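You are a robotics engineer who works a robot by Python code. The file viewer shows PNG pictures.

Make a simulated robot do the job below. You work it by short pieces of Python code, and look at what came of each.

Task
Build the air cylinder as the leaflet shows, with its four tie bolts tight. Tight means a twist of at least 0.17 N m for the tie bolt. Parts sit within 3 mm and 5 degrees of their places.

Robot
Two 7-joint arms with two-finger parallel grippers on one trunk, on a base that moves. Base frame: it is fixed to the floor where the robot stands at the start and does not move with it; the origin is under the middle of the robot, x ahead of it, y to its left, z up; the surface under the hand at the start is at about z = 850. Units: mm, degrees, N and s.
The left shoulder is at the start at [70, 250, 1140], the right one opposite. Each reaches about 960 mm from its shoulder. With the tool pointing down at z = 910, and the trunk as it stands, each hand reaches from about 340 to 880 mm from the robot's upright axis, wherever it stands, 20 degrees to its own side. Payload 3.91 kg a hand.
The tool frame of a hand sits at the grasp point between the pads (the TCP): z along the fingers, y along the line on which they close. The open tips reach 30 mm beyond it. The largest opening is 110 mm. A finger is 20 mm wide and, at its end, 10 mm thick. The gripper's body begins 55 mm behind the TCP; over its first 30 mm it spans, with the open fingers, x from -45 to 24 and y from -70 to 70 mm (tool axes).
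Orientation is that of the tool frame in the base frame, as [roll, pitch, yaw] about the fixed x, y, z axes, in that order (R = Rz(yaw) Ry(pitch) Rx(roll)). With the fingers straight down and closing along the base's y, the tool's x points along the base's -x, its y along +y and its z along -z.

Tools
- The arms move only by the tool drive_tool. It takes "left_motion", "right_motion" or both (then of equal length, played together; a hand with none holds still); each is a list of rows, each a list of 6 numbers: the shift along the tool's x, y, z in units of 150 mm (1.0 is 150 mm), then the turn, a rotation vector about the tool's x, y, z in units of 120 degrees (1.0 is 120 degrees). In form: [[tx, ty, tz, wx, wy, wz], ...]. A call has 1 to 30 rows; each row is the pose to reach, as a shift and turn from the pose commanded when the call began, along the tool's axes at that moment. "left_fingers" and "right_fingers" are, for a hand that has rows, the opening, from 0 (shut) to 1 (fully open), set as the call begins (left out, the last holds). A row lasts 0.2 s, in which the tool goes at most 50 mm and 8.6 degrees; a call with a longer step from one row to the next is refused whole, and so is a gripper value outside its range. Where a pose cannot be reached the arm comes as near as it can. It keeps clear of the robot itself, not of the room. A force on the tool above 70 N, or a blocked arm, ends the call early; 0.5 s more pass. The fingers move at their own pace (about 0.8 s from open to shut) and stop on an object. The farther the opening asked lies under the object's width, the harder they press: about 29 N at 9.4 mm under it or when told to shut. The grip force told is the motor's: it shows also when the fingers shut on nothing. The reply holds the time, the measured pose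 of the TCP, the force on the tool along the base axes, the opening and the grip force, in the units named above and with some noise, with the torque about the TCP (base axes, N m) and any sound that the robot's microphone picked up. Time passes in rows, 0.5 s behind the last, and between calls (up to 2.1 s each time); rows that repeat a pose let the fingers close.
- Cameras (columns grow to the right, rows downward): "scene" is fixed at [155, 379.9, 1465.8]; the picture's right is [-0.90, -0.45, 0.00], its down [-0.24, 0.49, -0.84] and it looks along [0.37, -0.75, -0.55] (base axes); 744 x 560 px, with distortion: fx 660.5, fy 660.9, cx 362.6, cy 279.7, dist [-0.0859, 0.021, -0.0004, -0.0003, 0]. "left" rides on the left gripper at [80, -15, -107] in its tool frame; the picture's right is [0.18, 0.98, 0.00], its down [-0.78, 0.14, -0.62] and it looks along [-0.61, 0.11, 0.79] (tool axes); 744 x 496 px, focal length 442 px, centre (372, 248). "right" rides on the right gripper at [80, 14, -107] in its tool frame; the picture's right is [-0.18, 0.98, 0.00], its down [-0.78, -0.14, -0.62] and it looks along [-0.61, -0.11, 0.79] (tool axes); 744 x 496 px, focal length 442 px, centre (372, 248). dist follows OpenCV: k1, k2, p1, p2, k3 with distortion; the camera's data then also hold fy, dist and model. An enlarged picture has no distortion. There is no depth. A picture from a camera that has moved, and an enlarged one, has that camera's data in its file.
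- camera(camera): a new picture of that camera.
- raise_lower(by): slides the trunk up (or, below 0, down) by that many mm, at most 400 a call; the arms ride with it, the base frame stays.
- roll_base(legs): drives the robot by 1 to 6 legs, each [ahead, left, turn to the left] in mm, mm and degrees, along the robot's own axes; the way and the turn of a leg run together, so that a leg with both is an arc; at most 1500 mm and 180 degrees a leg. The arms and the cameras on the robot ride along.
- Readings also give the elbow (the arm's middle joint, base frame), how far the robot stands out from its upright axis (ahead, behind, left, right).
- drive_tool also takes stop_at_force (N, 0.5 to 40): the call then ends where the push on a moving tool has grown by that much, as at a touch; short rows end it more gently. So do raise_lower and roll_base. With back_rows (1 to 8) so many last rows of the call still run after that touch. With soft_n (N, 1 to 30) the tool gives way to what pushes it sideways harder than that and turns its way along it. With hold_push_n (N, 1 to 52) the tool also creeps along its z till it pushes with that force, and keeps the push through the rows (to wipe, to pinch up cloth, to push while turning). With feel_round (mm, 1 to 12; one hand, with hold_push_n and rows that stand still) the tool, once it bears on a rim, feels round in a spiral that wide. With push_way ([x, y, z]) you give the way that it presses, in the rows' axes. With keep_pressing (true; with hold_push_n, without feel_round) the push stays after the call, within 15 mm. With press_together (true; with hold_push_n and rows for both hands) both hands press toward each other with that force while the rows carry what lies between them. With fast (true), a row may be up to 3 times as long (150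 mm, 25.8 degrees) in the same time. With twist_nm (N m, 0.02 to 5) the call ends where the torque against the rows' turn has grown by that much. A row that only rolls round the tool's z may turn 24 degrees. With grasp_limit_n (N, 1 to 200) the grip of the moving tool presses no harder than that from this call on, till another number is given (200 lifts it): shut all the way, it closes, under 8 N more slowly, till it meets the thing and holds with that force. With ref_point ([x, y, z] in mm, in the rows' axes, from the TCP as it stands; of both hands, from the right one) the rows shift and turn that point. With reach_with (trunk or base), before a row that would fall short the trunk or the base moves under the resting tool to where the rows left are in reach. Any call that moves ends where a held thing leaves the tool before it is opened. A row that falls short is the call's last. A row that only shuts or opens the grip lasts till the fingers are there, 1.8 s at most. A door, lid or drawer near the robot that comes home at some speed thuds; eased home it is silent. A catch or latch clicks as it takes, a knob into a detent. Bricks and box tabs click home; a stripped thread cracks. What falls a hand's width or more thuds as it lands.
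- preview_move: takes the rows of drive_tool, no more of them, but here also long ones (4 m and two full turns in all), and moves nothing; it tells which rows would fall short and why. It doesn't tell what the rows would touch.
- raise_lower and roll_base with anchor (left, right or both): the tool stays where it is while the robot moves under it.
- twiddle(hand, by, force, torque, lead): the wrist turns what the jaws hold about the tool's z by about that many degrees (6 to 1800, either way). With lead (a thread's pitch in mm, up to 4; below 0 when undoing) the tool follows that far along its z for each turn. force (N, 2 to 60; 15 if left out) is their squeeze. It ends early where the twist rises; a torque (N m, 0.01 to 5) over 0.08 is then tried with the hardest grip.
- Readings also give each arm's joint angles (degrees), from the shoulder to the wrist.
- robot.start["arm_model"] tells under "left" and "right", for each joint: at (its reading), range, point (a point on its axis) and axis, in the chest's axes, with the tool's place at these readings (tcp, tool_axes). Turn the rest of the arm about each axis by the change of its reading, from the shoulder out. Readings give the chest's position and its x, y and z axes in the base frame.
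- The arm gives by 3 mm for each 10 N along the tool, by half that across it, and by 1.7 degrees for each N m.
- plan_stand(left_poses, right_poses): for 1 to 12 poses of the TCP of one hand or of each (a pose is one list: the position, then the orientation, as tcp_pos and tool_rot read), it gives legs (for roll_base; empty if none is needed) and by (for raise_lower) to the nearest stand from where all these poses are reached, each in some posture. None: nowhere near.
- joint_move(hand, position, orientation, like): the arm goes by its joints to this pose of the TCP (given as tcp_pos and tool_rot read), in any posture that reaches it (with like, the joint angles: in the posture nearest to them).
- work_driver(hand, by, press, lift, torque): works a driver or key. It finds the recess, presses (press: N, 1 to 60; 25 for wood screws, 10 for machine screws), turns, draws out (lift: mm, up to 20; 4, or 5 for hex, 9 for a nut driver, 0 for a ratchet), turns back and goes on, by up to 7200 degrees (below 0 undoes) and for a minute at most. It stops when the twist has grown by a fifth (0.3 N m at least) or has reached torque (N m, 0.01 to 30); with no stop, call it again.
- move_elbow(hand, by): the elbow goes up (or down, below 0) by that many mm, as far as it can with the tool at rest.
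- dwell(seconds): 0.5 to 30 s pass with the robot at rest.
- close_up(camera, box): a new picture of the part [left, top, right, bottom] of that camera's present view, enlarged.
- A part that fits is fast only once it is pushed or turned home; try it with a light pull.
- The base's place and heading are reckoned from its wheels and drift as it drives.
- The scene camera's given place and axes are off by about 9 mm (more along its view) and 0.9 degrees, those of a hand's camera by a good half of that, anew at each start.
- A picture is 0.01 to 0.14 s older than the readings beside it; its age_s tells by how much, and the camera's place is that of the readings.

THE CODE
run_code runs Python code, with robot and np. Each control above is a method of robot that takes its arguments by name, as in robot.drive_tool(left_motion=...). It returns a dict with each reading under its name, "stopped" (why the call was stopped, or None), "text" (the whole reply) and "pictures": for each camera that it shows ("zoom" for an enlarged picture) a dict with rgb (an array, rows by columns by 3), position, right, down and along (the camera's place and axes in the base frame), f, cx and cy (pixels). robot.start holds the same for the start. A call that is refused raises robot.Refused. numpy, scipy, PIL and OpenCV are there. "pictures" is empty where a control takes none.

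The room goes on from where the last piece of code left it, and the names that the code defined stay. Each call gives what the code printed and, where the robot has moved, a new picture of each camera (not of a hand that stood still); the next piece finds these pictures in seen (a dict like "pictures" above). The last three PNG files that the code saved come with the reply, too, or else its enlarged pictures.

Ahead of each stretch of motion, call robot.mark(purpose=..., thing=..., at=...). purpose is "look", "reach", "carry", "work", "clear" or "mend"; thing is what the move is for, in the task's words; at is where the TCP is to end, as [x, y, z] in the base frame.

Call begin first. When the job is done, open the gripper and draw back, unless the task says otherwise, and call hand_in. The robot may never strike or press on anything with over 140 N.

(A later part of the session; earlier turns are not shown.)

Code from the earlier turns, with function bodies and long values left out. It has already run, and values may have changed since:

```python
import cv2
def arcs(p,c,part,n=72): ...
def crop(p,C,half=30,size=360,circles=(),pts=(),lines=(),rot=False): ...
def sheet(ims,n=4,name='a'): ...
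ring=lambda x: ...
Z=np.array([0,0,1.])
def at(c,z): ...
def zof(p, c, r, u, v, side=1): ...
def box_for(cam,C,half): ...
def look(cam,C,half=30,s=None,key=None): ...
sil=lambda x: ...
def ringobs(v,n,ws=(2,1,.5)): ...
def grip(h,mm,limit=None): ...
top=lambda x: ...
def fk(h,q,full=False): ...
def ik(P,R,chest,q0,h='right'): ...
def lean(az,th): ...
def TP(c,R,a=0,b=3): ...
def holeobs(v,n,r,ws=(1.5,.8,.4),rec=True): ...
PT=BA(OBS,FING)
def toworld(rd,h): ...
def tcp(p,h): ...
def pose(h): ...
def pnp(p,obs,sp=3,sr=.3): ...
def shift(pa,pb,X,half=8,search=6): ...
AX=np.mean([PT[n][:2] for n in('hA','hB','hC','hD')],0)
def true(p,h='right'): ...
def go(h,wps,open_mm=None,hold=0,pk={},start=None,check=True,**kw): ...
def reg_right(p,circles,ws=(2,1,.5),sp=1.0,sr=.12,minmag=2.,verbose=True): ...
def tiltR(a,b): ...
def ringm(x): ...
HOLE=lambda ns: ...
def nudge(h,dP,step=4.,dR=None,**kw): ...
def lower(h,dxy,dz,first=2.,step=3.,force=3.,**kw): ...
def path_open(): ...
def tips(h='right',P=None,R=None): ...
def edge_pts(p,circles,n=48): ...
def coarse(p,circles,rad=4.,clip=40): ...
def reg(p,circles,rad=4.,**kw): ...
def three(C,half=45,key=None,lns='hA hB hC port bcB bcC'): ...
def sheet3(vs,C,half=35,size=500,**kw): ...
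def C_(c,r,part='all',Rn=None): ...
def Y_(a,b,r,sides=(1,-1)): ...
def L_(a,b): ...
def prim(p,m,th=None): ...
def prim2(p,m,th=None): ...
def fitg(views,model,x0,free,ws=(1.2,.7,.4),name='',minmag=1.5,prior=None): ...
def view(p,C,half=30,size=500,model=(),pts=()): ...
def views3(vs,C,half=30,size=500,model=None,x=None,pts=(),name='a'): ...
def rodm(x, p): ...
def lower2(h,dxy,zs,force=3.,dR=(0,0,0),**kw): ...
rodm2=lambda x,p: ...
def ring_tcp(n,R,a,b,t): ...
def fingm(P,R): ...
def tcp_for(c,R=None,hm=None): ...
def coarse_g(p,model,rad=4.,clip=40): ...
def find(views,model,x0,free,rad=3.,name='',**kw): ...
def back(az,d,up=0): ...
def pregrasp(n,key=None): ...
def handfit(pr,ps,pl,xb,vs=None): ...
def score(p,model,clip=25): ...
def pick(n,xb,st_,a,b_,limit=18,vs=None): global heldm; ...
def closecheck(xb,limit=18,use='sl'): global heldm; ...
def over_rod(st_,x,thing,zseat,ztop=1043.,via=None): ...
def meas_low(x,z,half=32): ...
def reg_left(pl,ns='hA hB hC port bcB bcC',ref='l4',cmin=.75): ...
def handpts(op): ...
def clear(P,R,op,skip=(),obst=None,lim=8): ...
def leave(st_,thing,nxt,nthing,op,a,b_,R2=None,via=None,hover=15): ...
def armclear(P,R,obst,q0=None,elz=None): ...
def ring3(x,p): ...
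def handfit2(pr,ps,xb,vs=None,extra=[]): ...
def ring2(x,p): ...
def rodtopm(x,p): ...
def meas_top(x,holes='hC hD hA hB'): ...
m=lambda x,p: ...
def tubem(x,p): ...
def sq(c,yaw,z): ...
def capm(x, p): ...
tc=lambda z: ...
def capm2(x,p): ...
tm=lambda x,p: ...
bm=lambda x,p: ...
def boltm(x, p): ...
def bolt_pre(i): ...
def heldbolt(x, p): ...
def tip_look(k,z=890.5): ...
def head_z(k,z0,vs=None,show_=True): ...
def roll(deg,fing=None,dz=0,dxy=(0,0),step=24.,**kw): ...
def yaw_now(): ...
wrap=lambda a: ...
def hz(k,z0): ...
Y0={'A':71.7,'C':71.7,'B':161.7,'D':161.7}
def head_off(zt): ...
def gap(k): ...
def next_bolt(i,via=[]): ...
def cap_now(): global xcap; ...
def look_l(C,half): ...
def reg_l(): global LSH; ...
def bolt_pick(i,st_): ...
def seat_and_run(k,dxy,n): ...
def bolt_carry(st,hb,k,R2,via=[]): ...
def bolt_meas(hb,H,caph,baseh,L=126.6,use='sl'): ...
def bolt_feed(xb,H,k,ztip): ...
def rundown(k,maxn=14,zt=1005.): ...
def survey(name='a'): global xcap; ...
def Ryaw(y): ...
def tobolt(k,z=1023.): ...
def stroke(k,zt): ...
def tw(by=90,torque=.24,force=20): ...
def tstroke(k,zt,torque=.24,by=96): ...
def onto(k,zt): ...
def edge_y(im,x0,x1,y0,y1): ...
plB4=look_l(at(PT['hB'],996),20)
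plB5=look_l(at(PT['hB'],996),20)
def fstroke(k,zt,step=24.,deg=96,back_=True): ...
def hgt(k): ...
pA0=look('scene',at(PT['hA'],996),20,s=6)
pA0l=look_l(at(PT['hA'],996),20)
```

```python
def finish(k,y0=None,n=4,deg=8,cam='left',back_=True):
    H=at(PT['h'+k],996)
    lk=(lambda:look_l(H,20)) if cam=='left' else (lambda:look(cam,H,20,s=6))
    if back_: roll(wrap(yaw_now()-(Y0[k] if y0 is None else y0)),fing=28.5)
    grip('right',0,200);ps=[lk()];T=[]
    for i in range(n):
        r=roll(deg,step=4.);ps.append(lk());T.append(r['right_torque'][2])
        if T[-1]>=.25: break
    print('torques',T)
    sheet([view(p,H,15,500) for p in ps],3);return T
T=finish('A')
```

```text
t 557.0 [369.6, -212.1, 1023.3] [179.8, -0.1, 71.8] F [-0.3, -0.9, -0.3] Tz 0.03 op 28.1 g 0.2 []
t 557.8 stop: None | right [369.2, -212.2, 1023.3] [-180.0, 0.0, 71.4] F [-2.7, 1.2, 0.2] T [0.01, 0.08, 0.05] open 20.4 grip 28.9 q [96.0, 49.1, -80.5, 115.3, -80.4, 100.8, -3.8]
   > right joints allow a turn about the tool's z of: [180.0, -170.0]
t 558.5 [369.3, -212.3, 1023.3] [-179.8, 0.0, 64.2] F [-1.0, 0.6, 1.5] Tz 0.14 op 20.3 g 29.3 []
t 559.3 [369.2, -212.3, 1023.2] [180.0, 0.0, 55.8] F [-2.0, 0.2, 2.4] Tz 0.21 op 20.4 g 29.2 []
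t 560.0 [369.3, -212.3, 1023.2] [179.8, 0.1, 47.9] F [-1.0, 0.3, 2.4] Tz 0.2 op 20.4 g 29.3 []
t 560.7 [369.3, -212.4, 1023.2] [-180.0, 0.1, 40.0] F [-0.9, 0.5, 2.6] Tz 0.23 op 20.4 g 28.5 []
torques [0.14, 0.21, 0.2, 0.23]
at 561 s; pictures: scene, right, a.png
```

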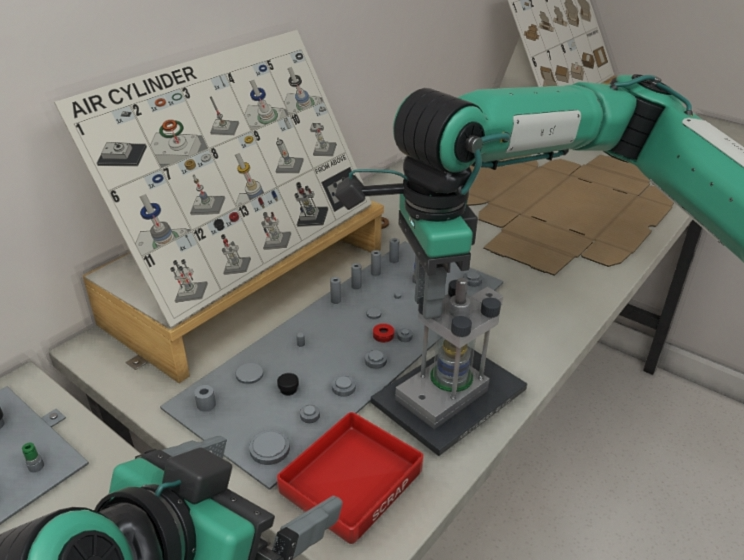

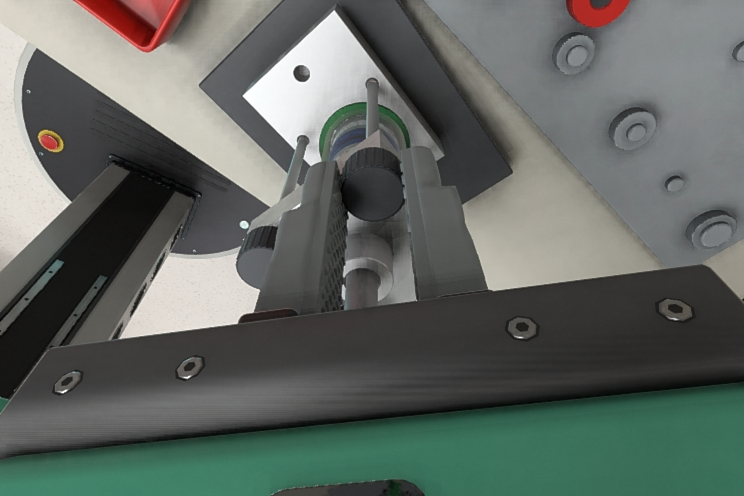

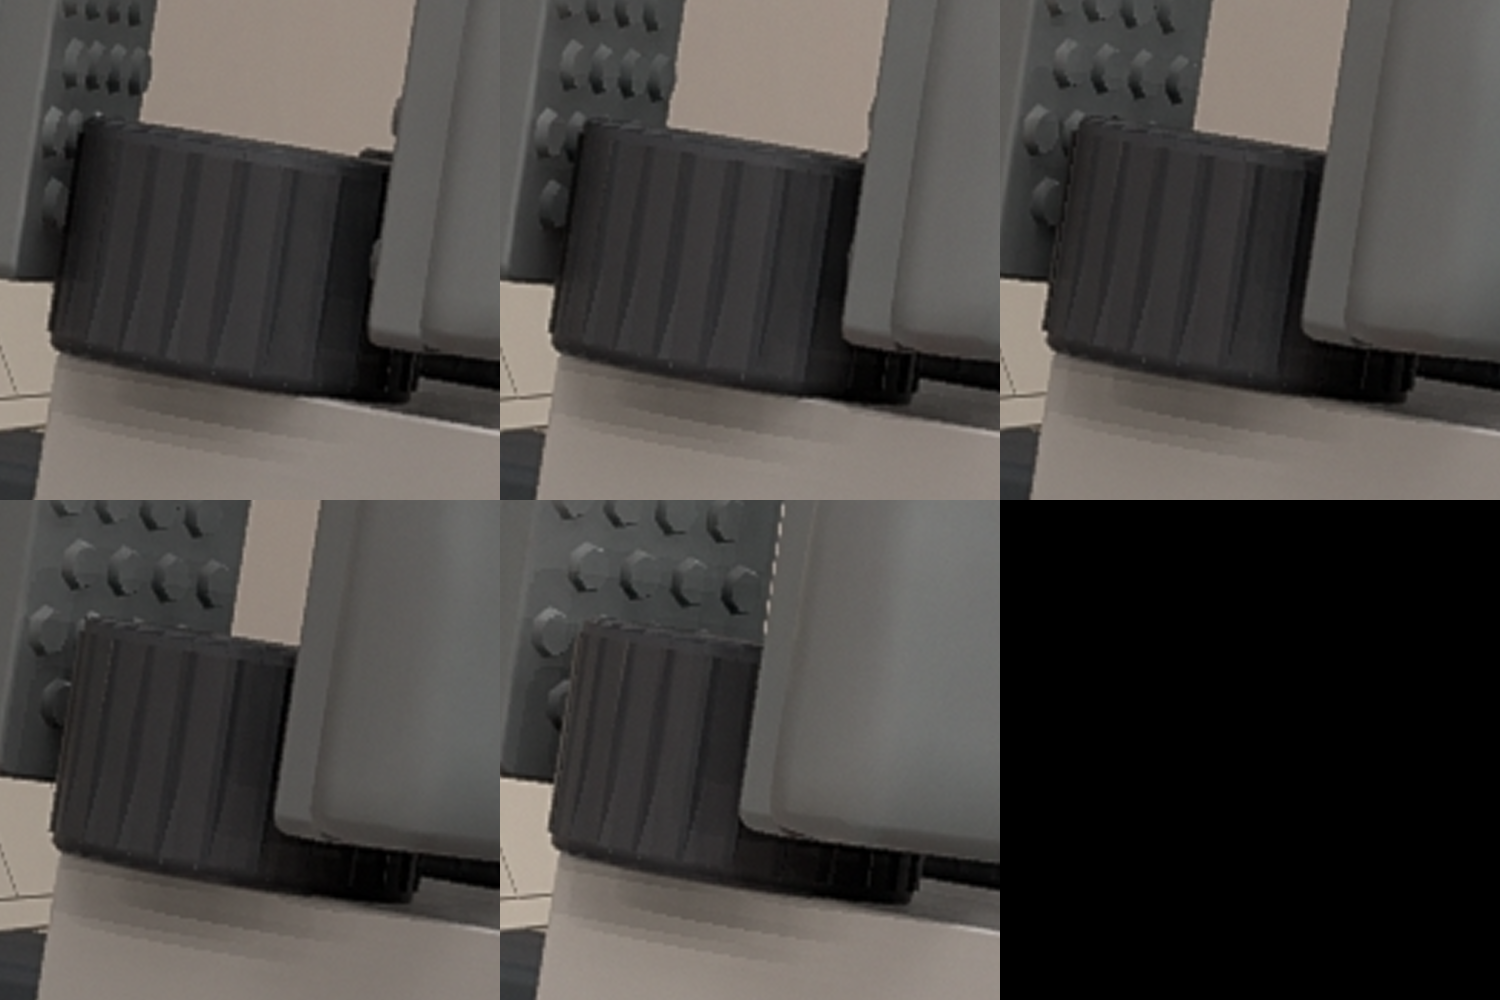

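```python
T=[]
for i in range(2):
    r=roll(7,step=3.5);T.append(r['right_torque'][2])
    if T[-1]>=.26: break
print(T)
```

```text
t 561.3 [369.1, -212.6, 1023.1] [-179.9, -0.2, 33.0] F [-1.1, 0.4, -0.9] Tz 0.29 op 20.4 g 28.6 []
[0.29]
at 561 s; pictures: scene, right
```

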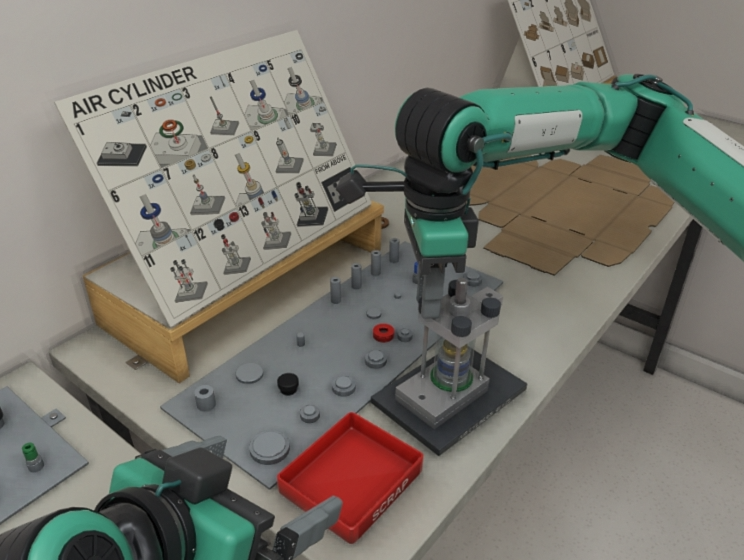

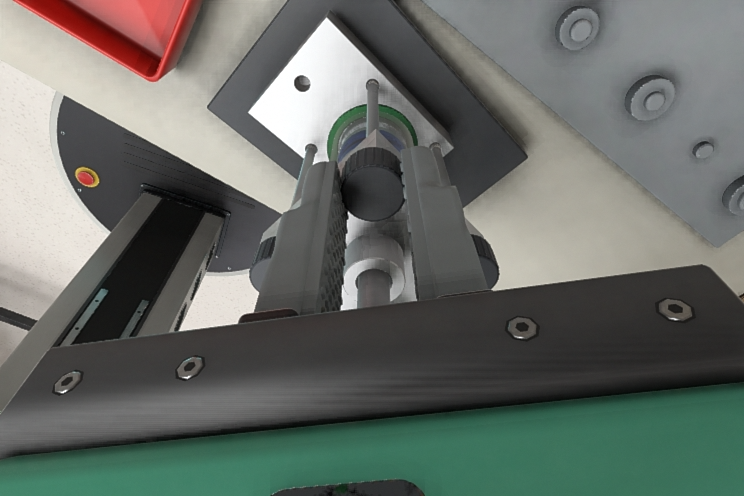

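```python
robot.mark(purpose='clear',thing='tie bolt',at=[369.,-212.,1023.])
r=grip('right',30)
onto('C',1003.86)
r=fstroke('C',1003.86,back_=False)
r=fstroke('C',1003.6)
r=fstroke('C',1003.4)
hgt('C')
r=fstroke('C',1003.2,step=16.)
hgt('C')
```

```text
t 561.9 stop: None | right [371.2, -211.0, 1022.2] [179.9, 0.1, 32.6] F [-0.4, 0.6, 0.2] T [0.0, -0.03, -0.03] open 30.8 grip 0.0 q [99.0, 49.3, -83.3, 115.1, -79.1, 99.6, 34.6]
   > right joints allow a turn about the tool's z of: [140.0, -200.0]
t 564.3 stop: None | right [300.0, -242.5, 1045.6] [179.9, -0.3, 71.3] F [0.3, -0.5, 0.2] T [0.0, 0.01, -0.01] open 32.6 grip 0.1 q [98.0, 57.5, -76.7, 126.5, -74.7, 103.0, 0.0]
   > right joints allow a turn about the tool's z of: [170.0, -170.0]
   rows 10 moved-asked [-1.89 -2.09 -0.4 ] rot err [ 0.25 -0.19 -0.4 ]
head off [2.18 1.53] [ 297.6 -242.3 1045.6]
t 565.7 stop: None | right [303.2, -239.7, 1023.1] [179.9, -0.3, 71.3] F [0.5, 0.4, -0.3] T [0.01, -0.02, 0.02] open 32.6 grip 0.1 q [95.6, 57.5, -77.8, 127.3, -77.6, 101.2, 0.1]
   > right joints allow a turn about the tool's z of: [170.0, -170.0]
   rows 3 moved-asked [1.02 1.27 0.1 ] rot err [ 0. -0.  0.]
head off [ 0.04 -1.26]
head off [ 0.04 -1.28]
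t 567.5 [303.2, -241.5, 1022.9] [-179.8, -0.3, -24.5] F [3.4, -4.5, 0.1] Tz 0.04 op 20.4 g 28.7 []
t 570.7 [302.8, -240.7, 1022.7] [-179.9, 0.0, 71.6] F [0.9, 0.0, -0.6] Tz -0.01 op 28.6 g 0.1 []
head off [-0.03 -0.27]
t 572.4 [302.7, -241.7, 1021.7] [180.0, -0.1, -24.5] F [-2.1, -3.2, 0.9] Tz -0.03 op 20.4 g 28.7 []
t 574.7 [301.2, -240.1, 1024.8] [179.9, -0.1, 72.2] F [-0.3, 0.0, 0.7] Tz 0.01 op 28.5 g 0.1 []
head off [ 0.63 -0.5 ]
t 576.3 [301.4, -240.7, 1023.4] [179.9, 0.0, -24.2] F [-0.7, -2.7, 0.1] Tz 0.02 op 20.5 g 29.5 []
head C [ 299.38 -240.21 1002.96]  scene 27/31 left 23/44
t 578.1 [301.7, -240.3, 1023.5] [179.8, 0.1, 71.8] F [1.2, -0.3, 0.3] Tz -0.01 op 28.8 g 0.0 []
head off [-0.19 -0.09]
t 580.3 [301.6, -240.8, 1023.2] [180.0, -0.3, -24.2] F [2.4, -4.0, 1.9] Tz 0.12 op 20.7 g 29.3 []
head C [ 299.53 -240.21 1002.65]  scene 26/31 left 30/42
at 580 s; pictures: scene, right, 992_zoom.png, 994_zoom.png, 995_zoom.png
```

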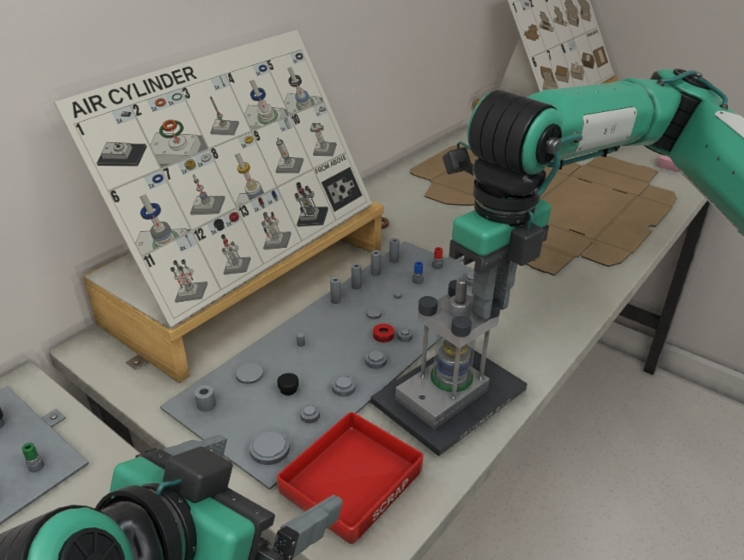

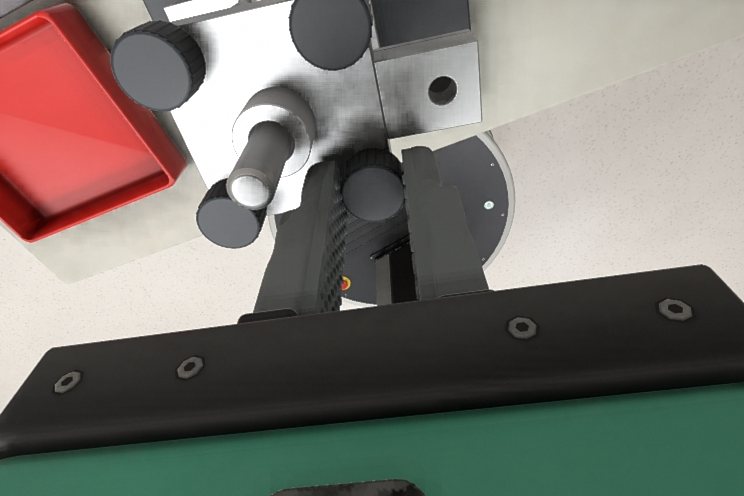

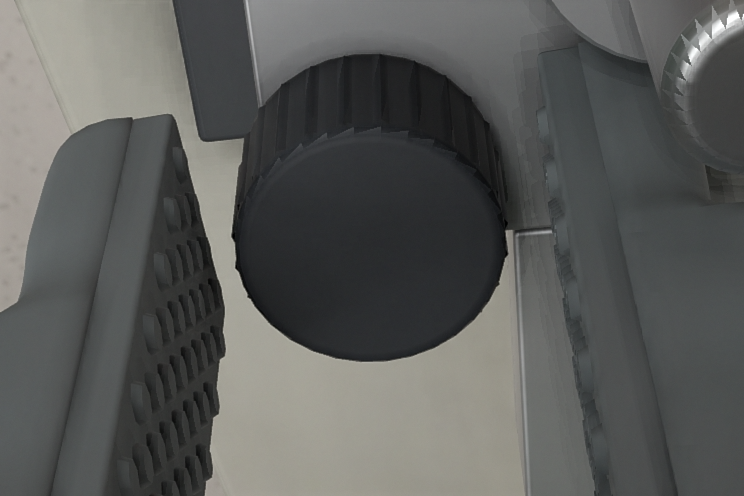

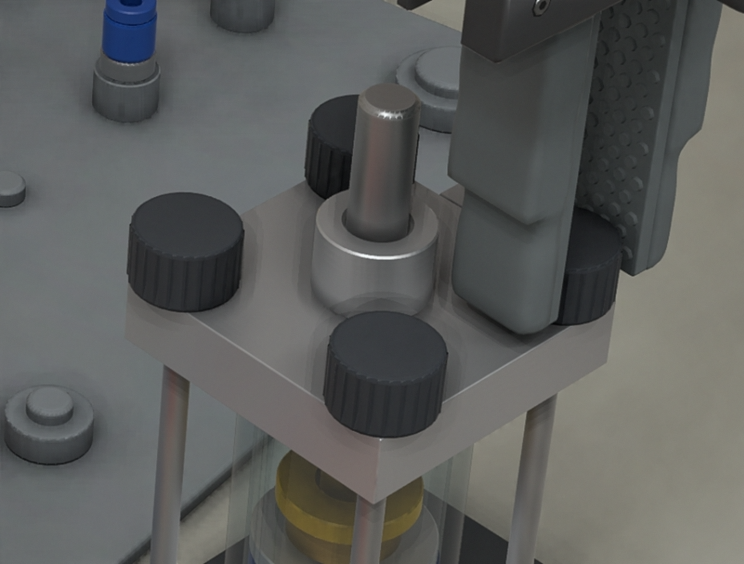

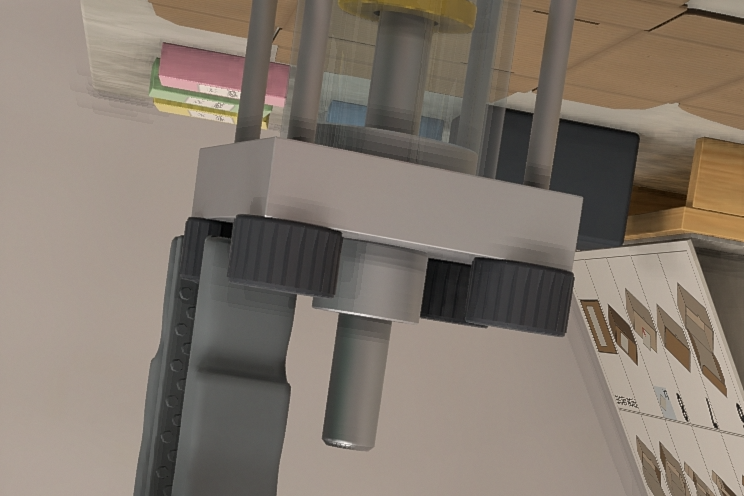

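```python
def finish(k,y0=None,steps=(16,8,8,8,7,7),cam='left',back_=True,goal=.26):
    H=at(PT['h'+k],996)
    lk=(lambda:look_l(H,20)) if cam=='left' else (lambda:look(cam,H,20,s=6))
    if back_: roll(wrap(yaw_now()-(Y0[k] if y0 is None else y0)),fing=28.5)
    grip('right',0,200);ps=[lk()];T=[]
    for deg in steps:
        r=roll(deg,step=4.);ps.append(lk());T.append(r['right_torque'][2])
        if T[-1]>=goal or (len(T)>1 and T[-1]<max(T)-.1): break
    print('torques',T)
    sheet([view(p,H,15,500) for p in ps],3);return T
T=finish('C',cam='scene')
```

```text
t 582.5 [301.2, -240.7, 1023.9] [179.9, 0.0, 71.8] F [-0.1, 0.0, 0.0] Tz 0.0 op 28.8 g 0.0 []
t 583.0 stop: None | right [301.3, -240.3, 1023.5] [179.9, 0.0, 71.8] F [1.5, 0.2, 0.3] T [-0.02, 0.01, -0.01] open 20.4 grip 29.6 q [95.2, 57.5, -77.5, 127.3, -77.6, 101.6, -0.4]
   > right joints allow a turn about the tool's z of: [170.0, -170.0]
t 584.2 [301.4, -240.4, 1023.5] [179.9, -0.2, 55.8] F [0.5, -1.1, -0.2] Tz 0.0 op 20.4 g 29.1 []
t 585.0 [301.4, -240.4, 1023.4] [179.8, -0.3, 48.2] F [1.6, -0.1, -0.5] Tz 0.16 op 20.4 g 28.9 []
t 585.8 [301.4, -240.4, 1023.4] [179.9, -0.1, 40.2] F [1.5, -0.3, 1.2] Tz 0.12 op 20.4 g 28.9 []
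t 586.4 [301.5, -240.4, 1023.4] [179.9, -0.1, 32.4] F [-0.6, -1.4, 0.2] Tz 0.21 op 20.4 g 28.9 []
t 587.1 [301.6, -240.5, 1023.4] [179.8, 0.1, 25.3] F [-0.3, -1.0, 1.0] Tz 0.24 op 20.4 g 28.8 []
t 587.8 [301.6, -240.5, 1023.4] [179.9, -0.1, 18.3] F [1.3, -1.1, 0.2] Tz 0.22 op 20.4 g 29.0 []
torques [0.0, 0.16, 0.12, 0.21, 0.24, 0.22]
at 588 s; pictures: scene, right, a.png
```

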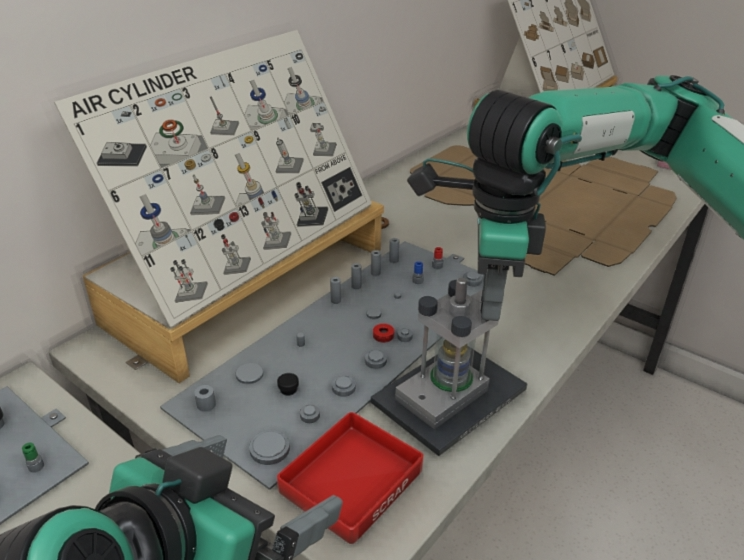

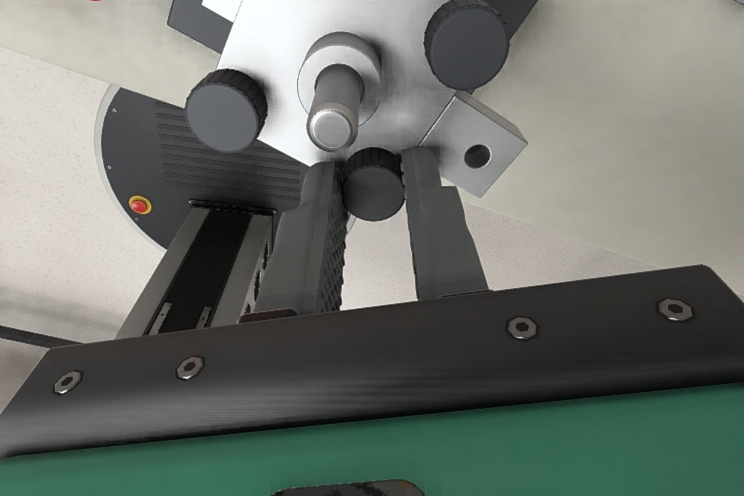

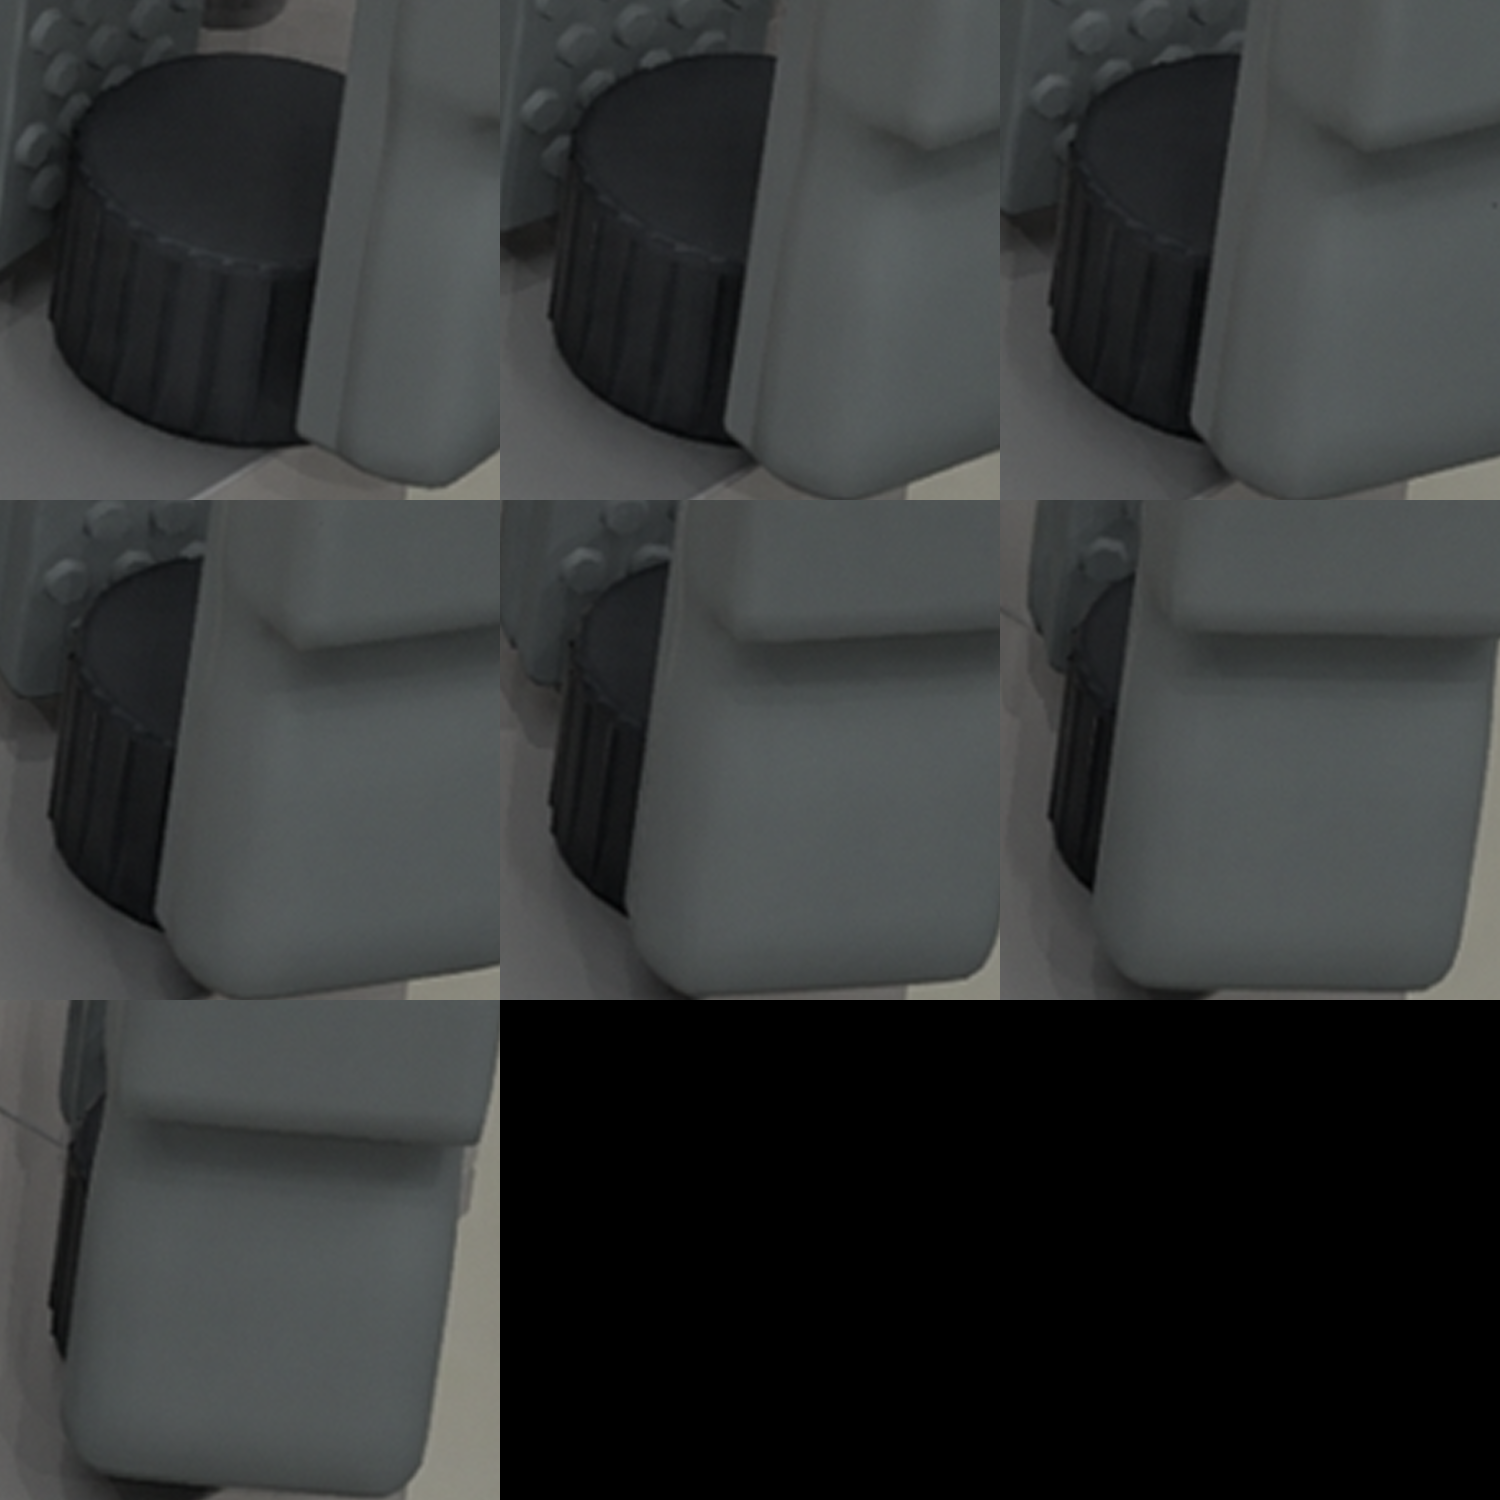

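```python
T=[]
for i in range(3):
    r=roll(7,step=3.5);T.append(r['right_torque'][2])
    if T[-1]>=.26: break
print(T)
```

```text
t 588.4 [301.2, -240.6, 1023.4] [180.0, -0.6, 11.0] F [2.9, -3.7, 0.2] Tz 0.15 op 20.8 g 29.1 []
t 589.2 [301.0, -240.7, 1023.4] [-179.8, -0.2, 4.1] F [-1.6, -2.3, 0.8] Tz 0.08 op 20.6 g 28.8 []
t 590.0 [301.0, -240.7, 1023.4] [180.0, 0.0, -3.0] F [-1.0, -1.9, 0.1] Tz 0.08 op 20.6 g 29.1 []
[0.15, 0.08, 0.08]
at 590 s; pictures: scene, right
```

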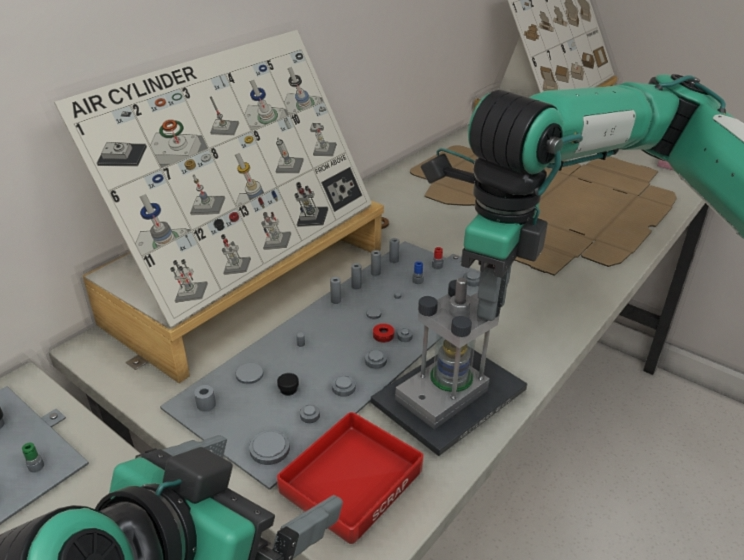

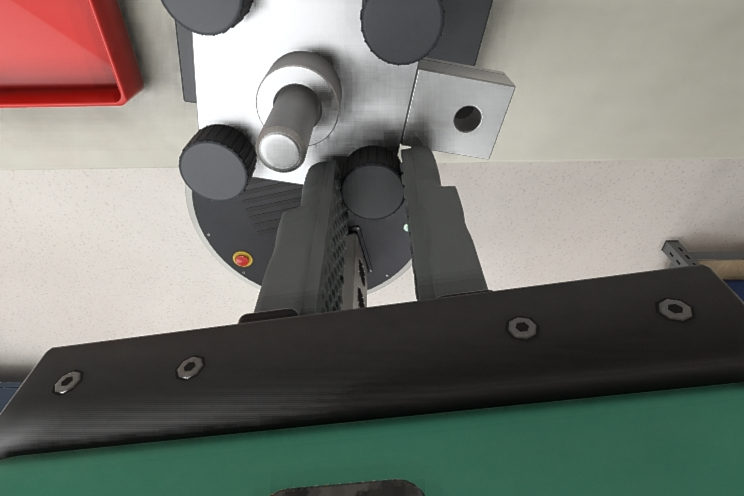

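```python
def ribs(k):
    P,R=pose('right');return look('right',at(P,997),16)
def check(k,steps=(7,7,7),goal=.25):
    grip('right',0,200);ps=[ribs(k)];T=[];Ps=[pose('right')[0]]
    for deg in steps:
        r=roll(deg,step=deg/2);ps.append(ribs(k));Ps.append(pose('right')[0]);T.append(r['right_torque'][2])
        if T[-1]>=goal or (len(T)>1 and T[-1]<max(T)-.07): break
    print('torques',T)
    sheet([cv2.resize(p['rgb'],None,fx=1,fy=1)[:, 100:644] for p in ps],2);return T
d=head_off(1002.7);print(d)
roll(-30,fing=28.5,dxy=np.clip(d,-1,1))
print(head_off(1002.7))
T=check('C')
```

```text
[ 0.76 -0.14]
t 591.5 [303.0, -241.1, 1024.2] [-179.7, -0.2, 26.9] F [0.1, -0.6, 0.4] Tz 0.0 op 28.5 g 0.1 []
[-0.93 -0.05]
t 592.1 stop: None | right [302.5, -240.6, 1024.2] [179.9, -0.3, 26.8] F [0.6, 0.1, 0.4] T [-0.01, -0.03, -0.02] open 20.5 grip 29.1 q [97.4, 57.6, -79.3, 127.0, -76.9, 100.8, 44.4]
   > right joints allow a turn about the tool's z of: [130.0, -210.0]
t 592.9 [302.5, -240.7, 1024.1] [179.8, -0.3, 20.1] F [2.1, -1.7, 3.0] Tz 0.21 op 20.6 g 29.0 []
t 593.5 [302.5, -240.9, 1024.1] [180.0, -0.3, 13.4] F [0.8, 0.1, 2.8] Tz 0.28 op 20.6 g 29.4 []
torques [0.21, 0.28]
at 593 s; pictures: scene, right, a.png
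```

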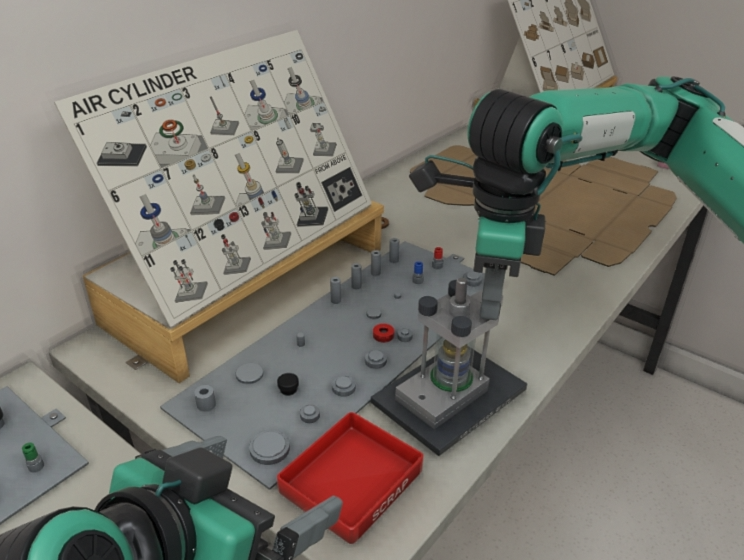

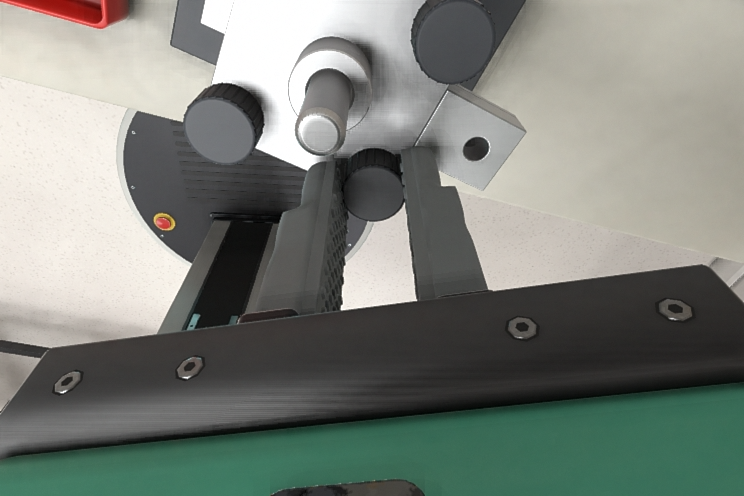

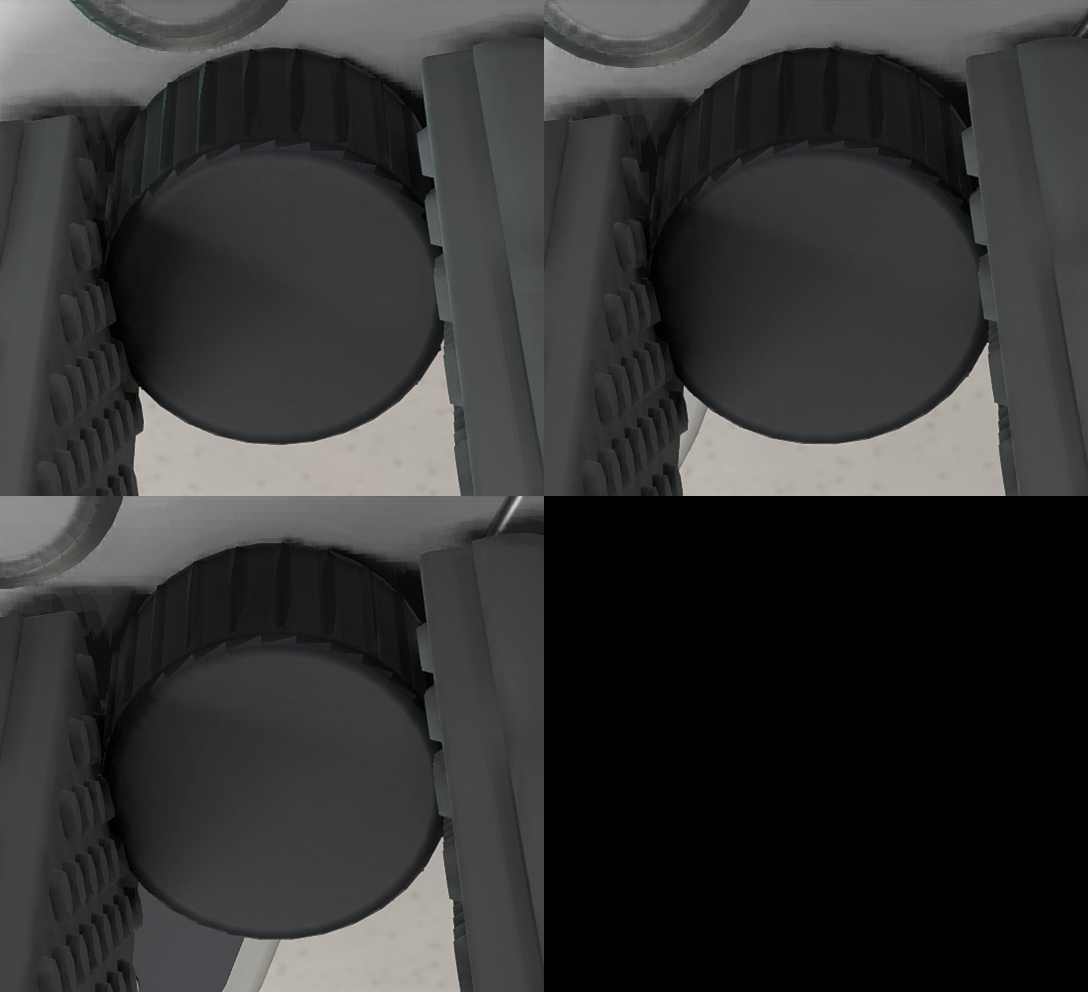

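```python
robot.mark(purpose='clear',thing='tie bolt',at=[302.,-241.,1024.])
r=grip('right',30)
Y0['D']=105.
onto('D',1002.75)
T=check('D',steps=(7,7,7,7),goal=.25)
```

```text
t 594.0 stop: None | right [301.5, -240.9, 1023.7] [-180.0, -0.1, 12.8] F [-0.3, -0.2, 0.9] T [-0.01, 0.01, -0.01] open 30.1 grip 0.1 q [97.6, 57.6, -79.8, 127.1, -76.9, 100.6, 58.3]
   > right joints allow a turn about the tool's z of: [110.0, -230.0]
t 597.8 stop: None | right [351.3, -260.6, 1044.7] [-179.9, 0.0, 104.9] F [0.0, 0.9, 0.7] T [-0.02, -0.03, 0.03] open 32.4 grip 0.1 q [99.0, 56.4, -79.7, 117.5, -77.3, 103.2, -41.9]
   > right joints allow a turn about the tool's z of: [210.0, -130.0]
   rows 17 moved-asked [ 0.8  -1.22 -1.3 ] rot err [-0.03  0.1  -0.1 ]
head off [-1.83  1.66] [ 348.9 -260.4 1044.7]
t 599.0 stop: None | right [350.1, -257.9, 1023.6] [-179.9, 0.0, 104.8] F [0.1, 0.4, 0.2] T [0.03, -0.02, -0.03] open 32.4 grip 0.1 q [96.9, 56.7, -80.5, 118.9, -79.3, 101.4, -41.3]
   > right joints allow a turn about the tool's z of: [210.0, -130.0]
   rows 3 moved-asked [0.63 1.04 0.6 ] rot err [ 0.  -0.  -0.1]
head off [ 0.52 -1.84]
t 599.5 stop: None | right [350.2, -258.2, 1023.8] [-179.8, 0.0, 104.8] F [-0.1, 0.9, 0.3] T [0.03, -0.01, -0.01] open 20.9 grip 28.8 q [96.9, 56.7, -80.5, 118.9, -79.3, 101.4, -41.4]
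   > right joints allow a turn about the tool's z of: [210.0, -130.0]
t 600.3 [350.3, -257.5, 1023.8] [-179.9, 0.1, 98.1] F [0.7, 0.7, -0.8] Tz 0.17 op 20.8 g 28.7 []
t 600.9 [350.5, -257.8, 1023.8] [-179.9, -0.2, 91.3] F [1.9, 0.3, 0.2] Tz 0.1 op 20.3 g 29.9 []
t 601.7 [351.5, -257.8, 1023.5] [-179.8, -0.2, 84.4] F [0.3, 1.2, -0.2] Tz 0.18 op 20.3 g 28.4 []
t 602.4 [351.5, -257.8, 1023.5] [179.7, -0.2, 77.3] F [3.8, 0.3, 0.2] Tz 0.2 op 20.3 g 28.9 []
torques [0.17, 0.1, 0.18, 0.2]
at 602 s; pictures: scene, right, a.png
```

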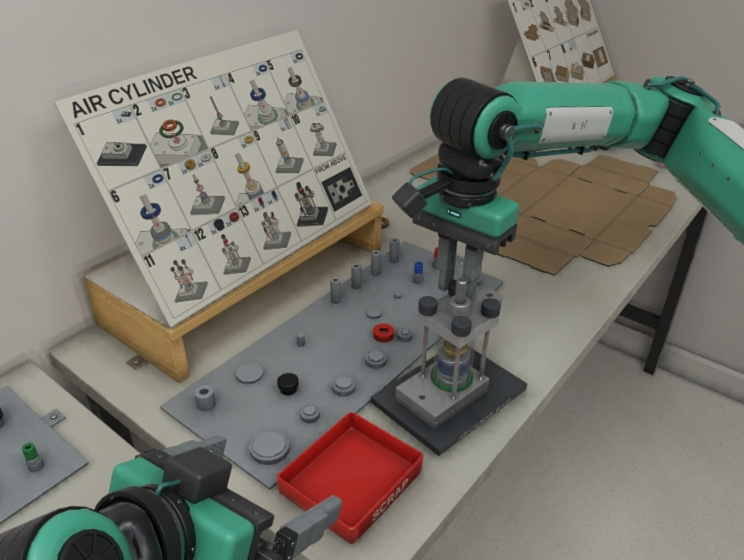

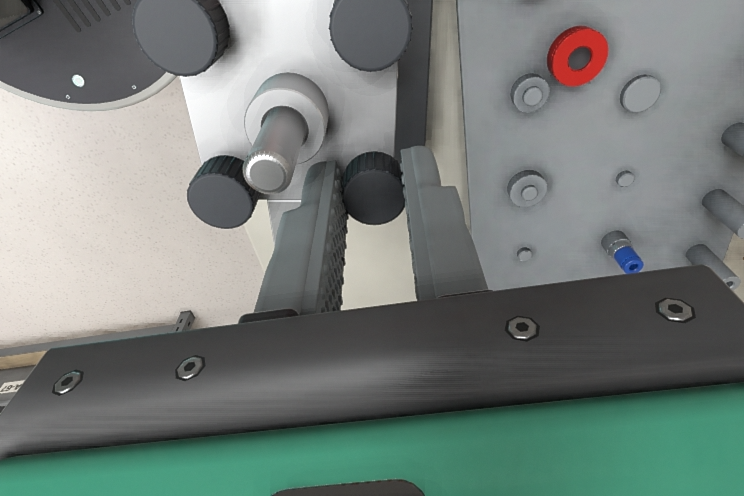

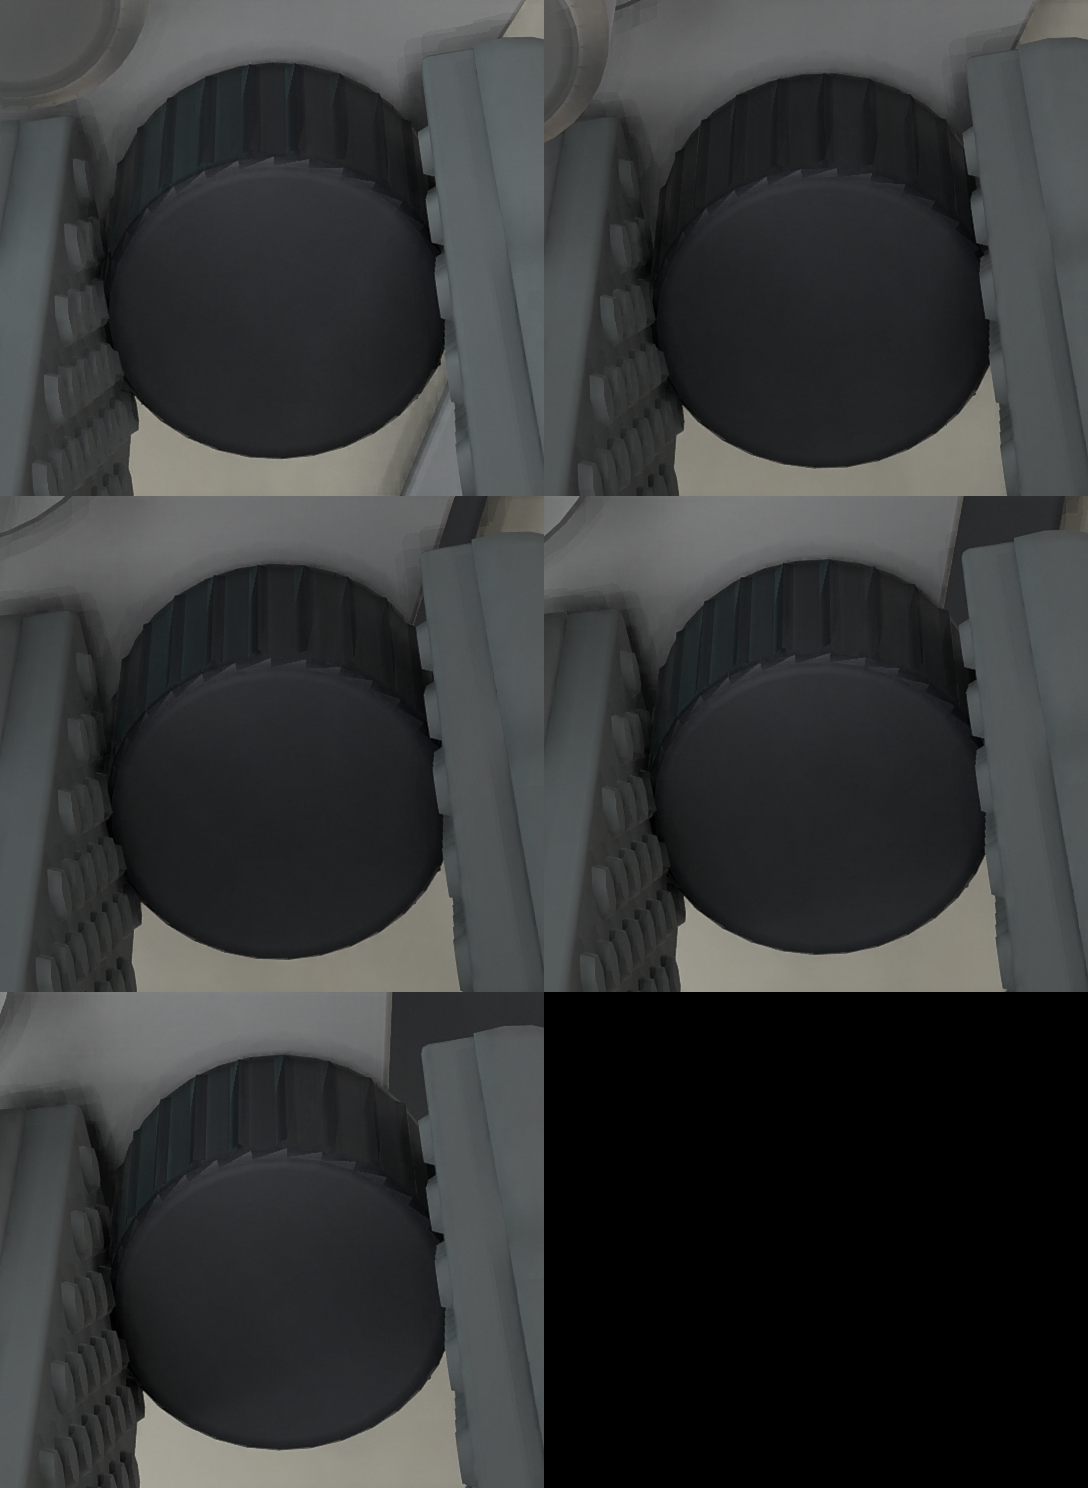

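```python
T=[];ps=[ribs('D')]
for i in range(2):
    r=roll(6.5,step=3.25);T.append(r['right_torque'][2]);ps.append(ribs('D'))
    if T[-1]>=.26: break
print(T);sheet([p['rgb'][:, 100:644] for p in ps],3)
```

```text
t 603.2 [351.8, -257.7, 1023.5] [179.7, -0.1, 70.9] F [0.8, -0.6, -1.2] Tz 0.27 op 20.3 g 28.9 []
[0.27]
at 603 s; pictures: scene, right, a.png
```

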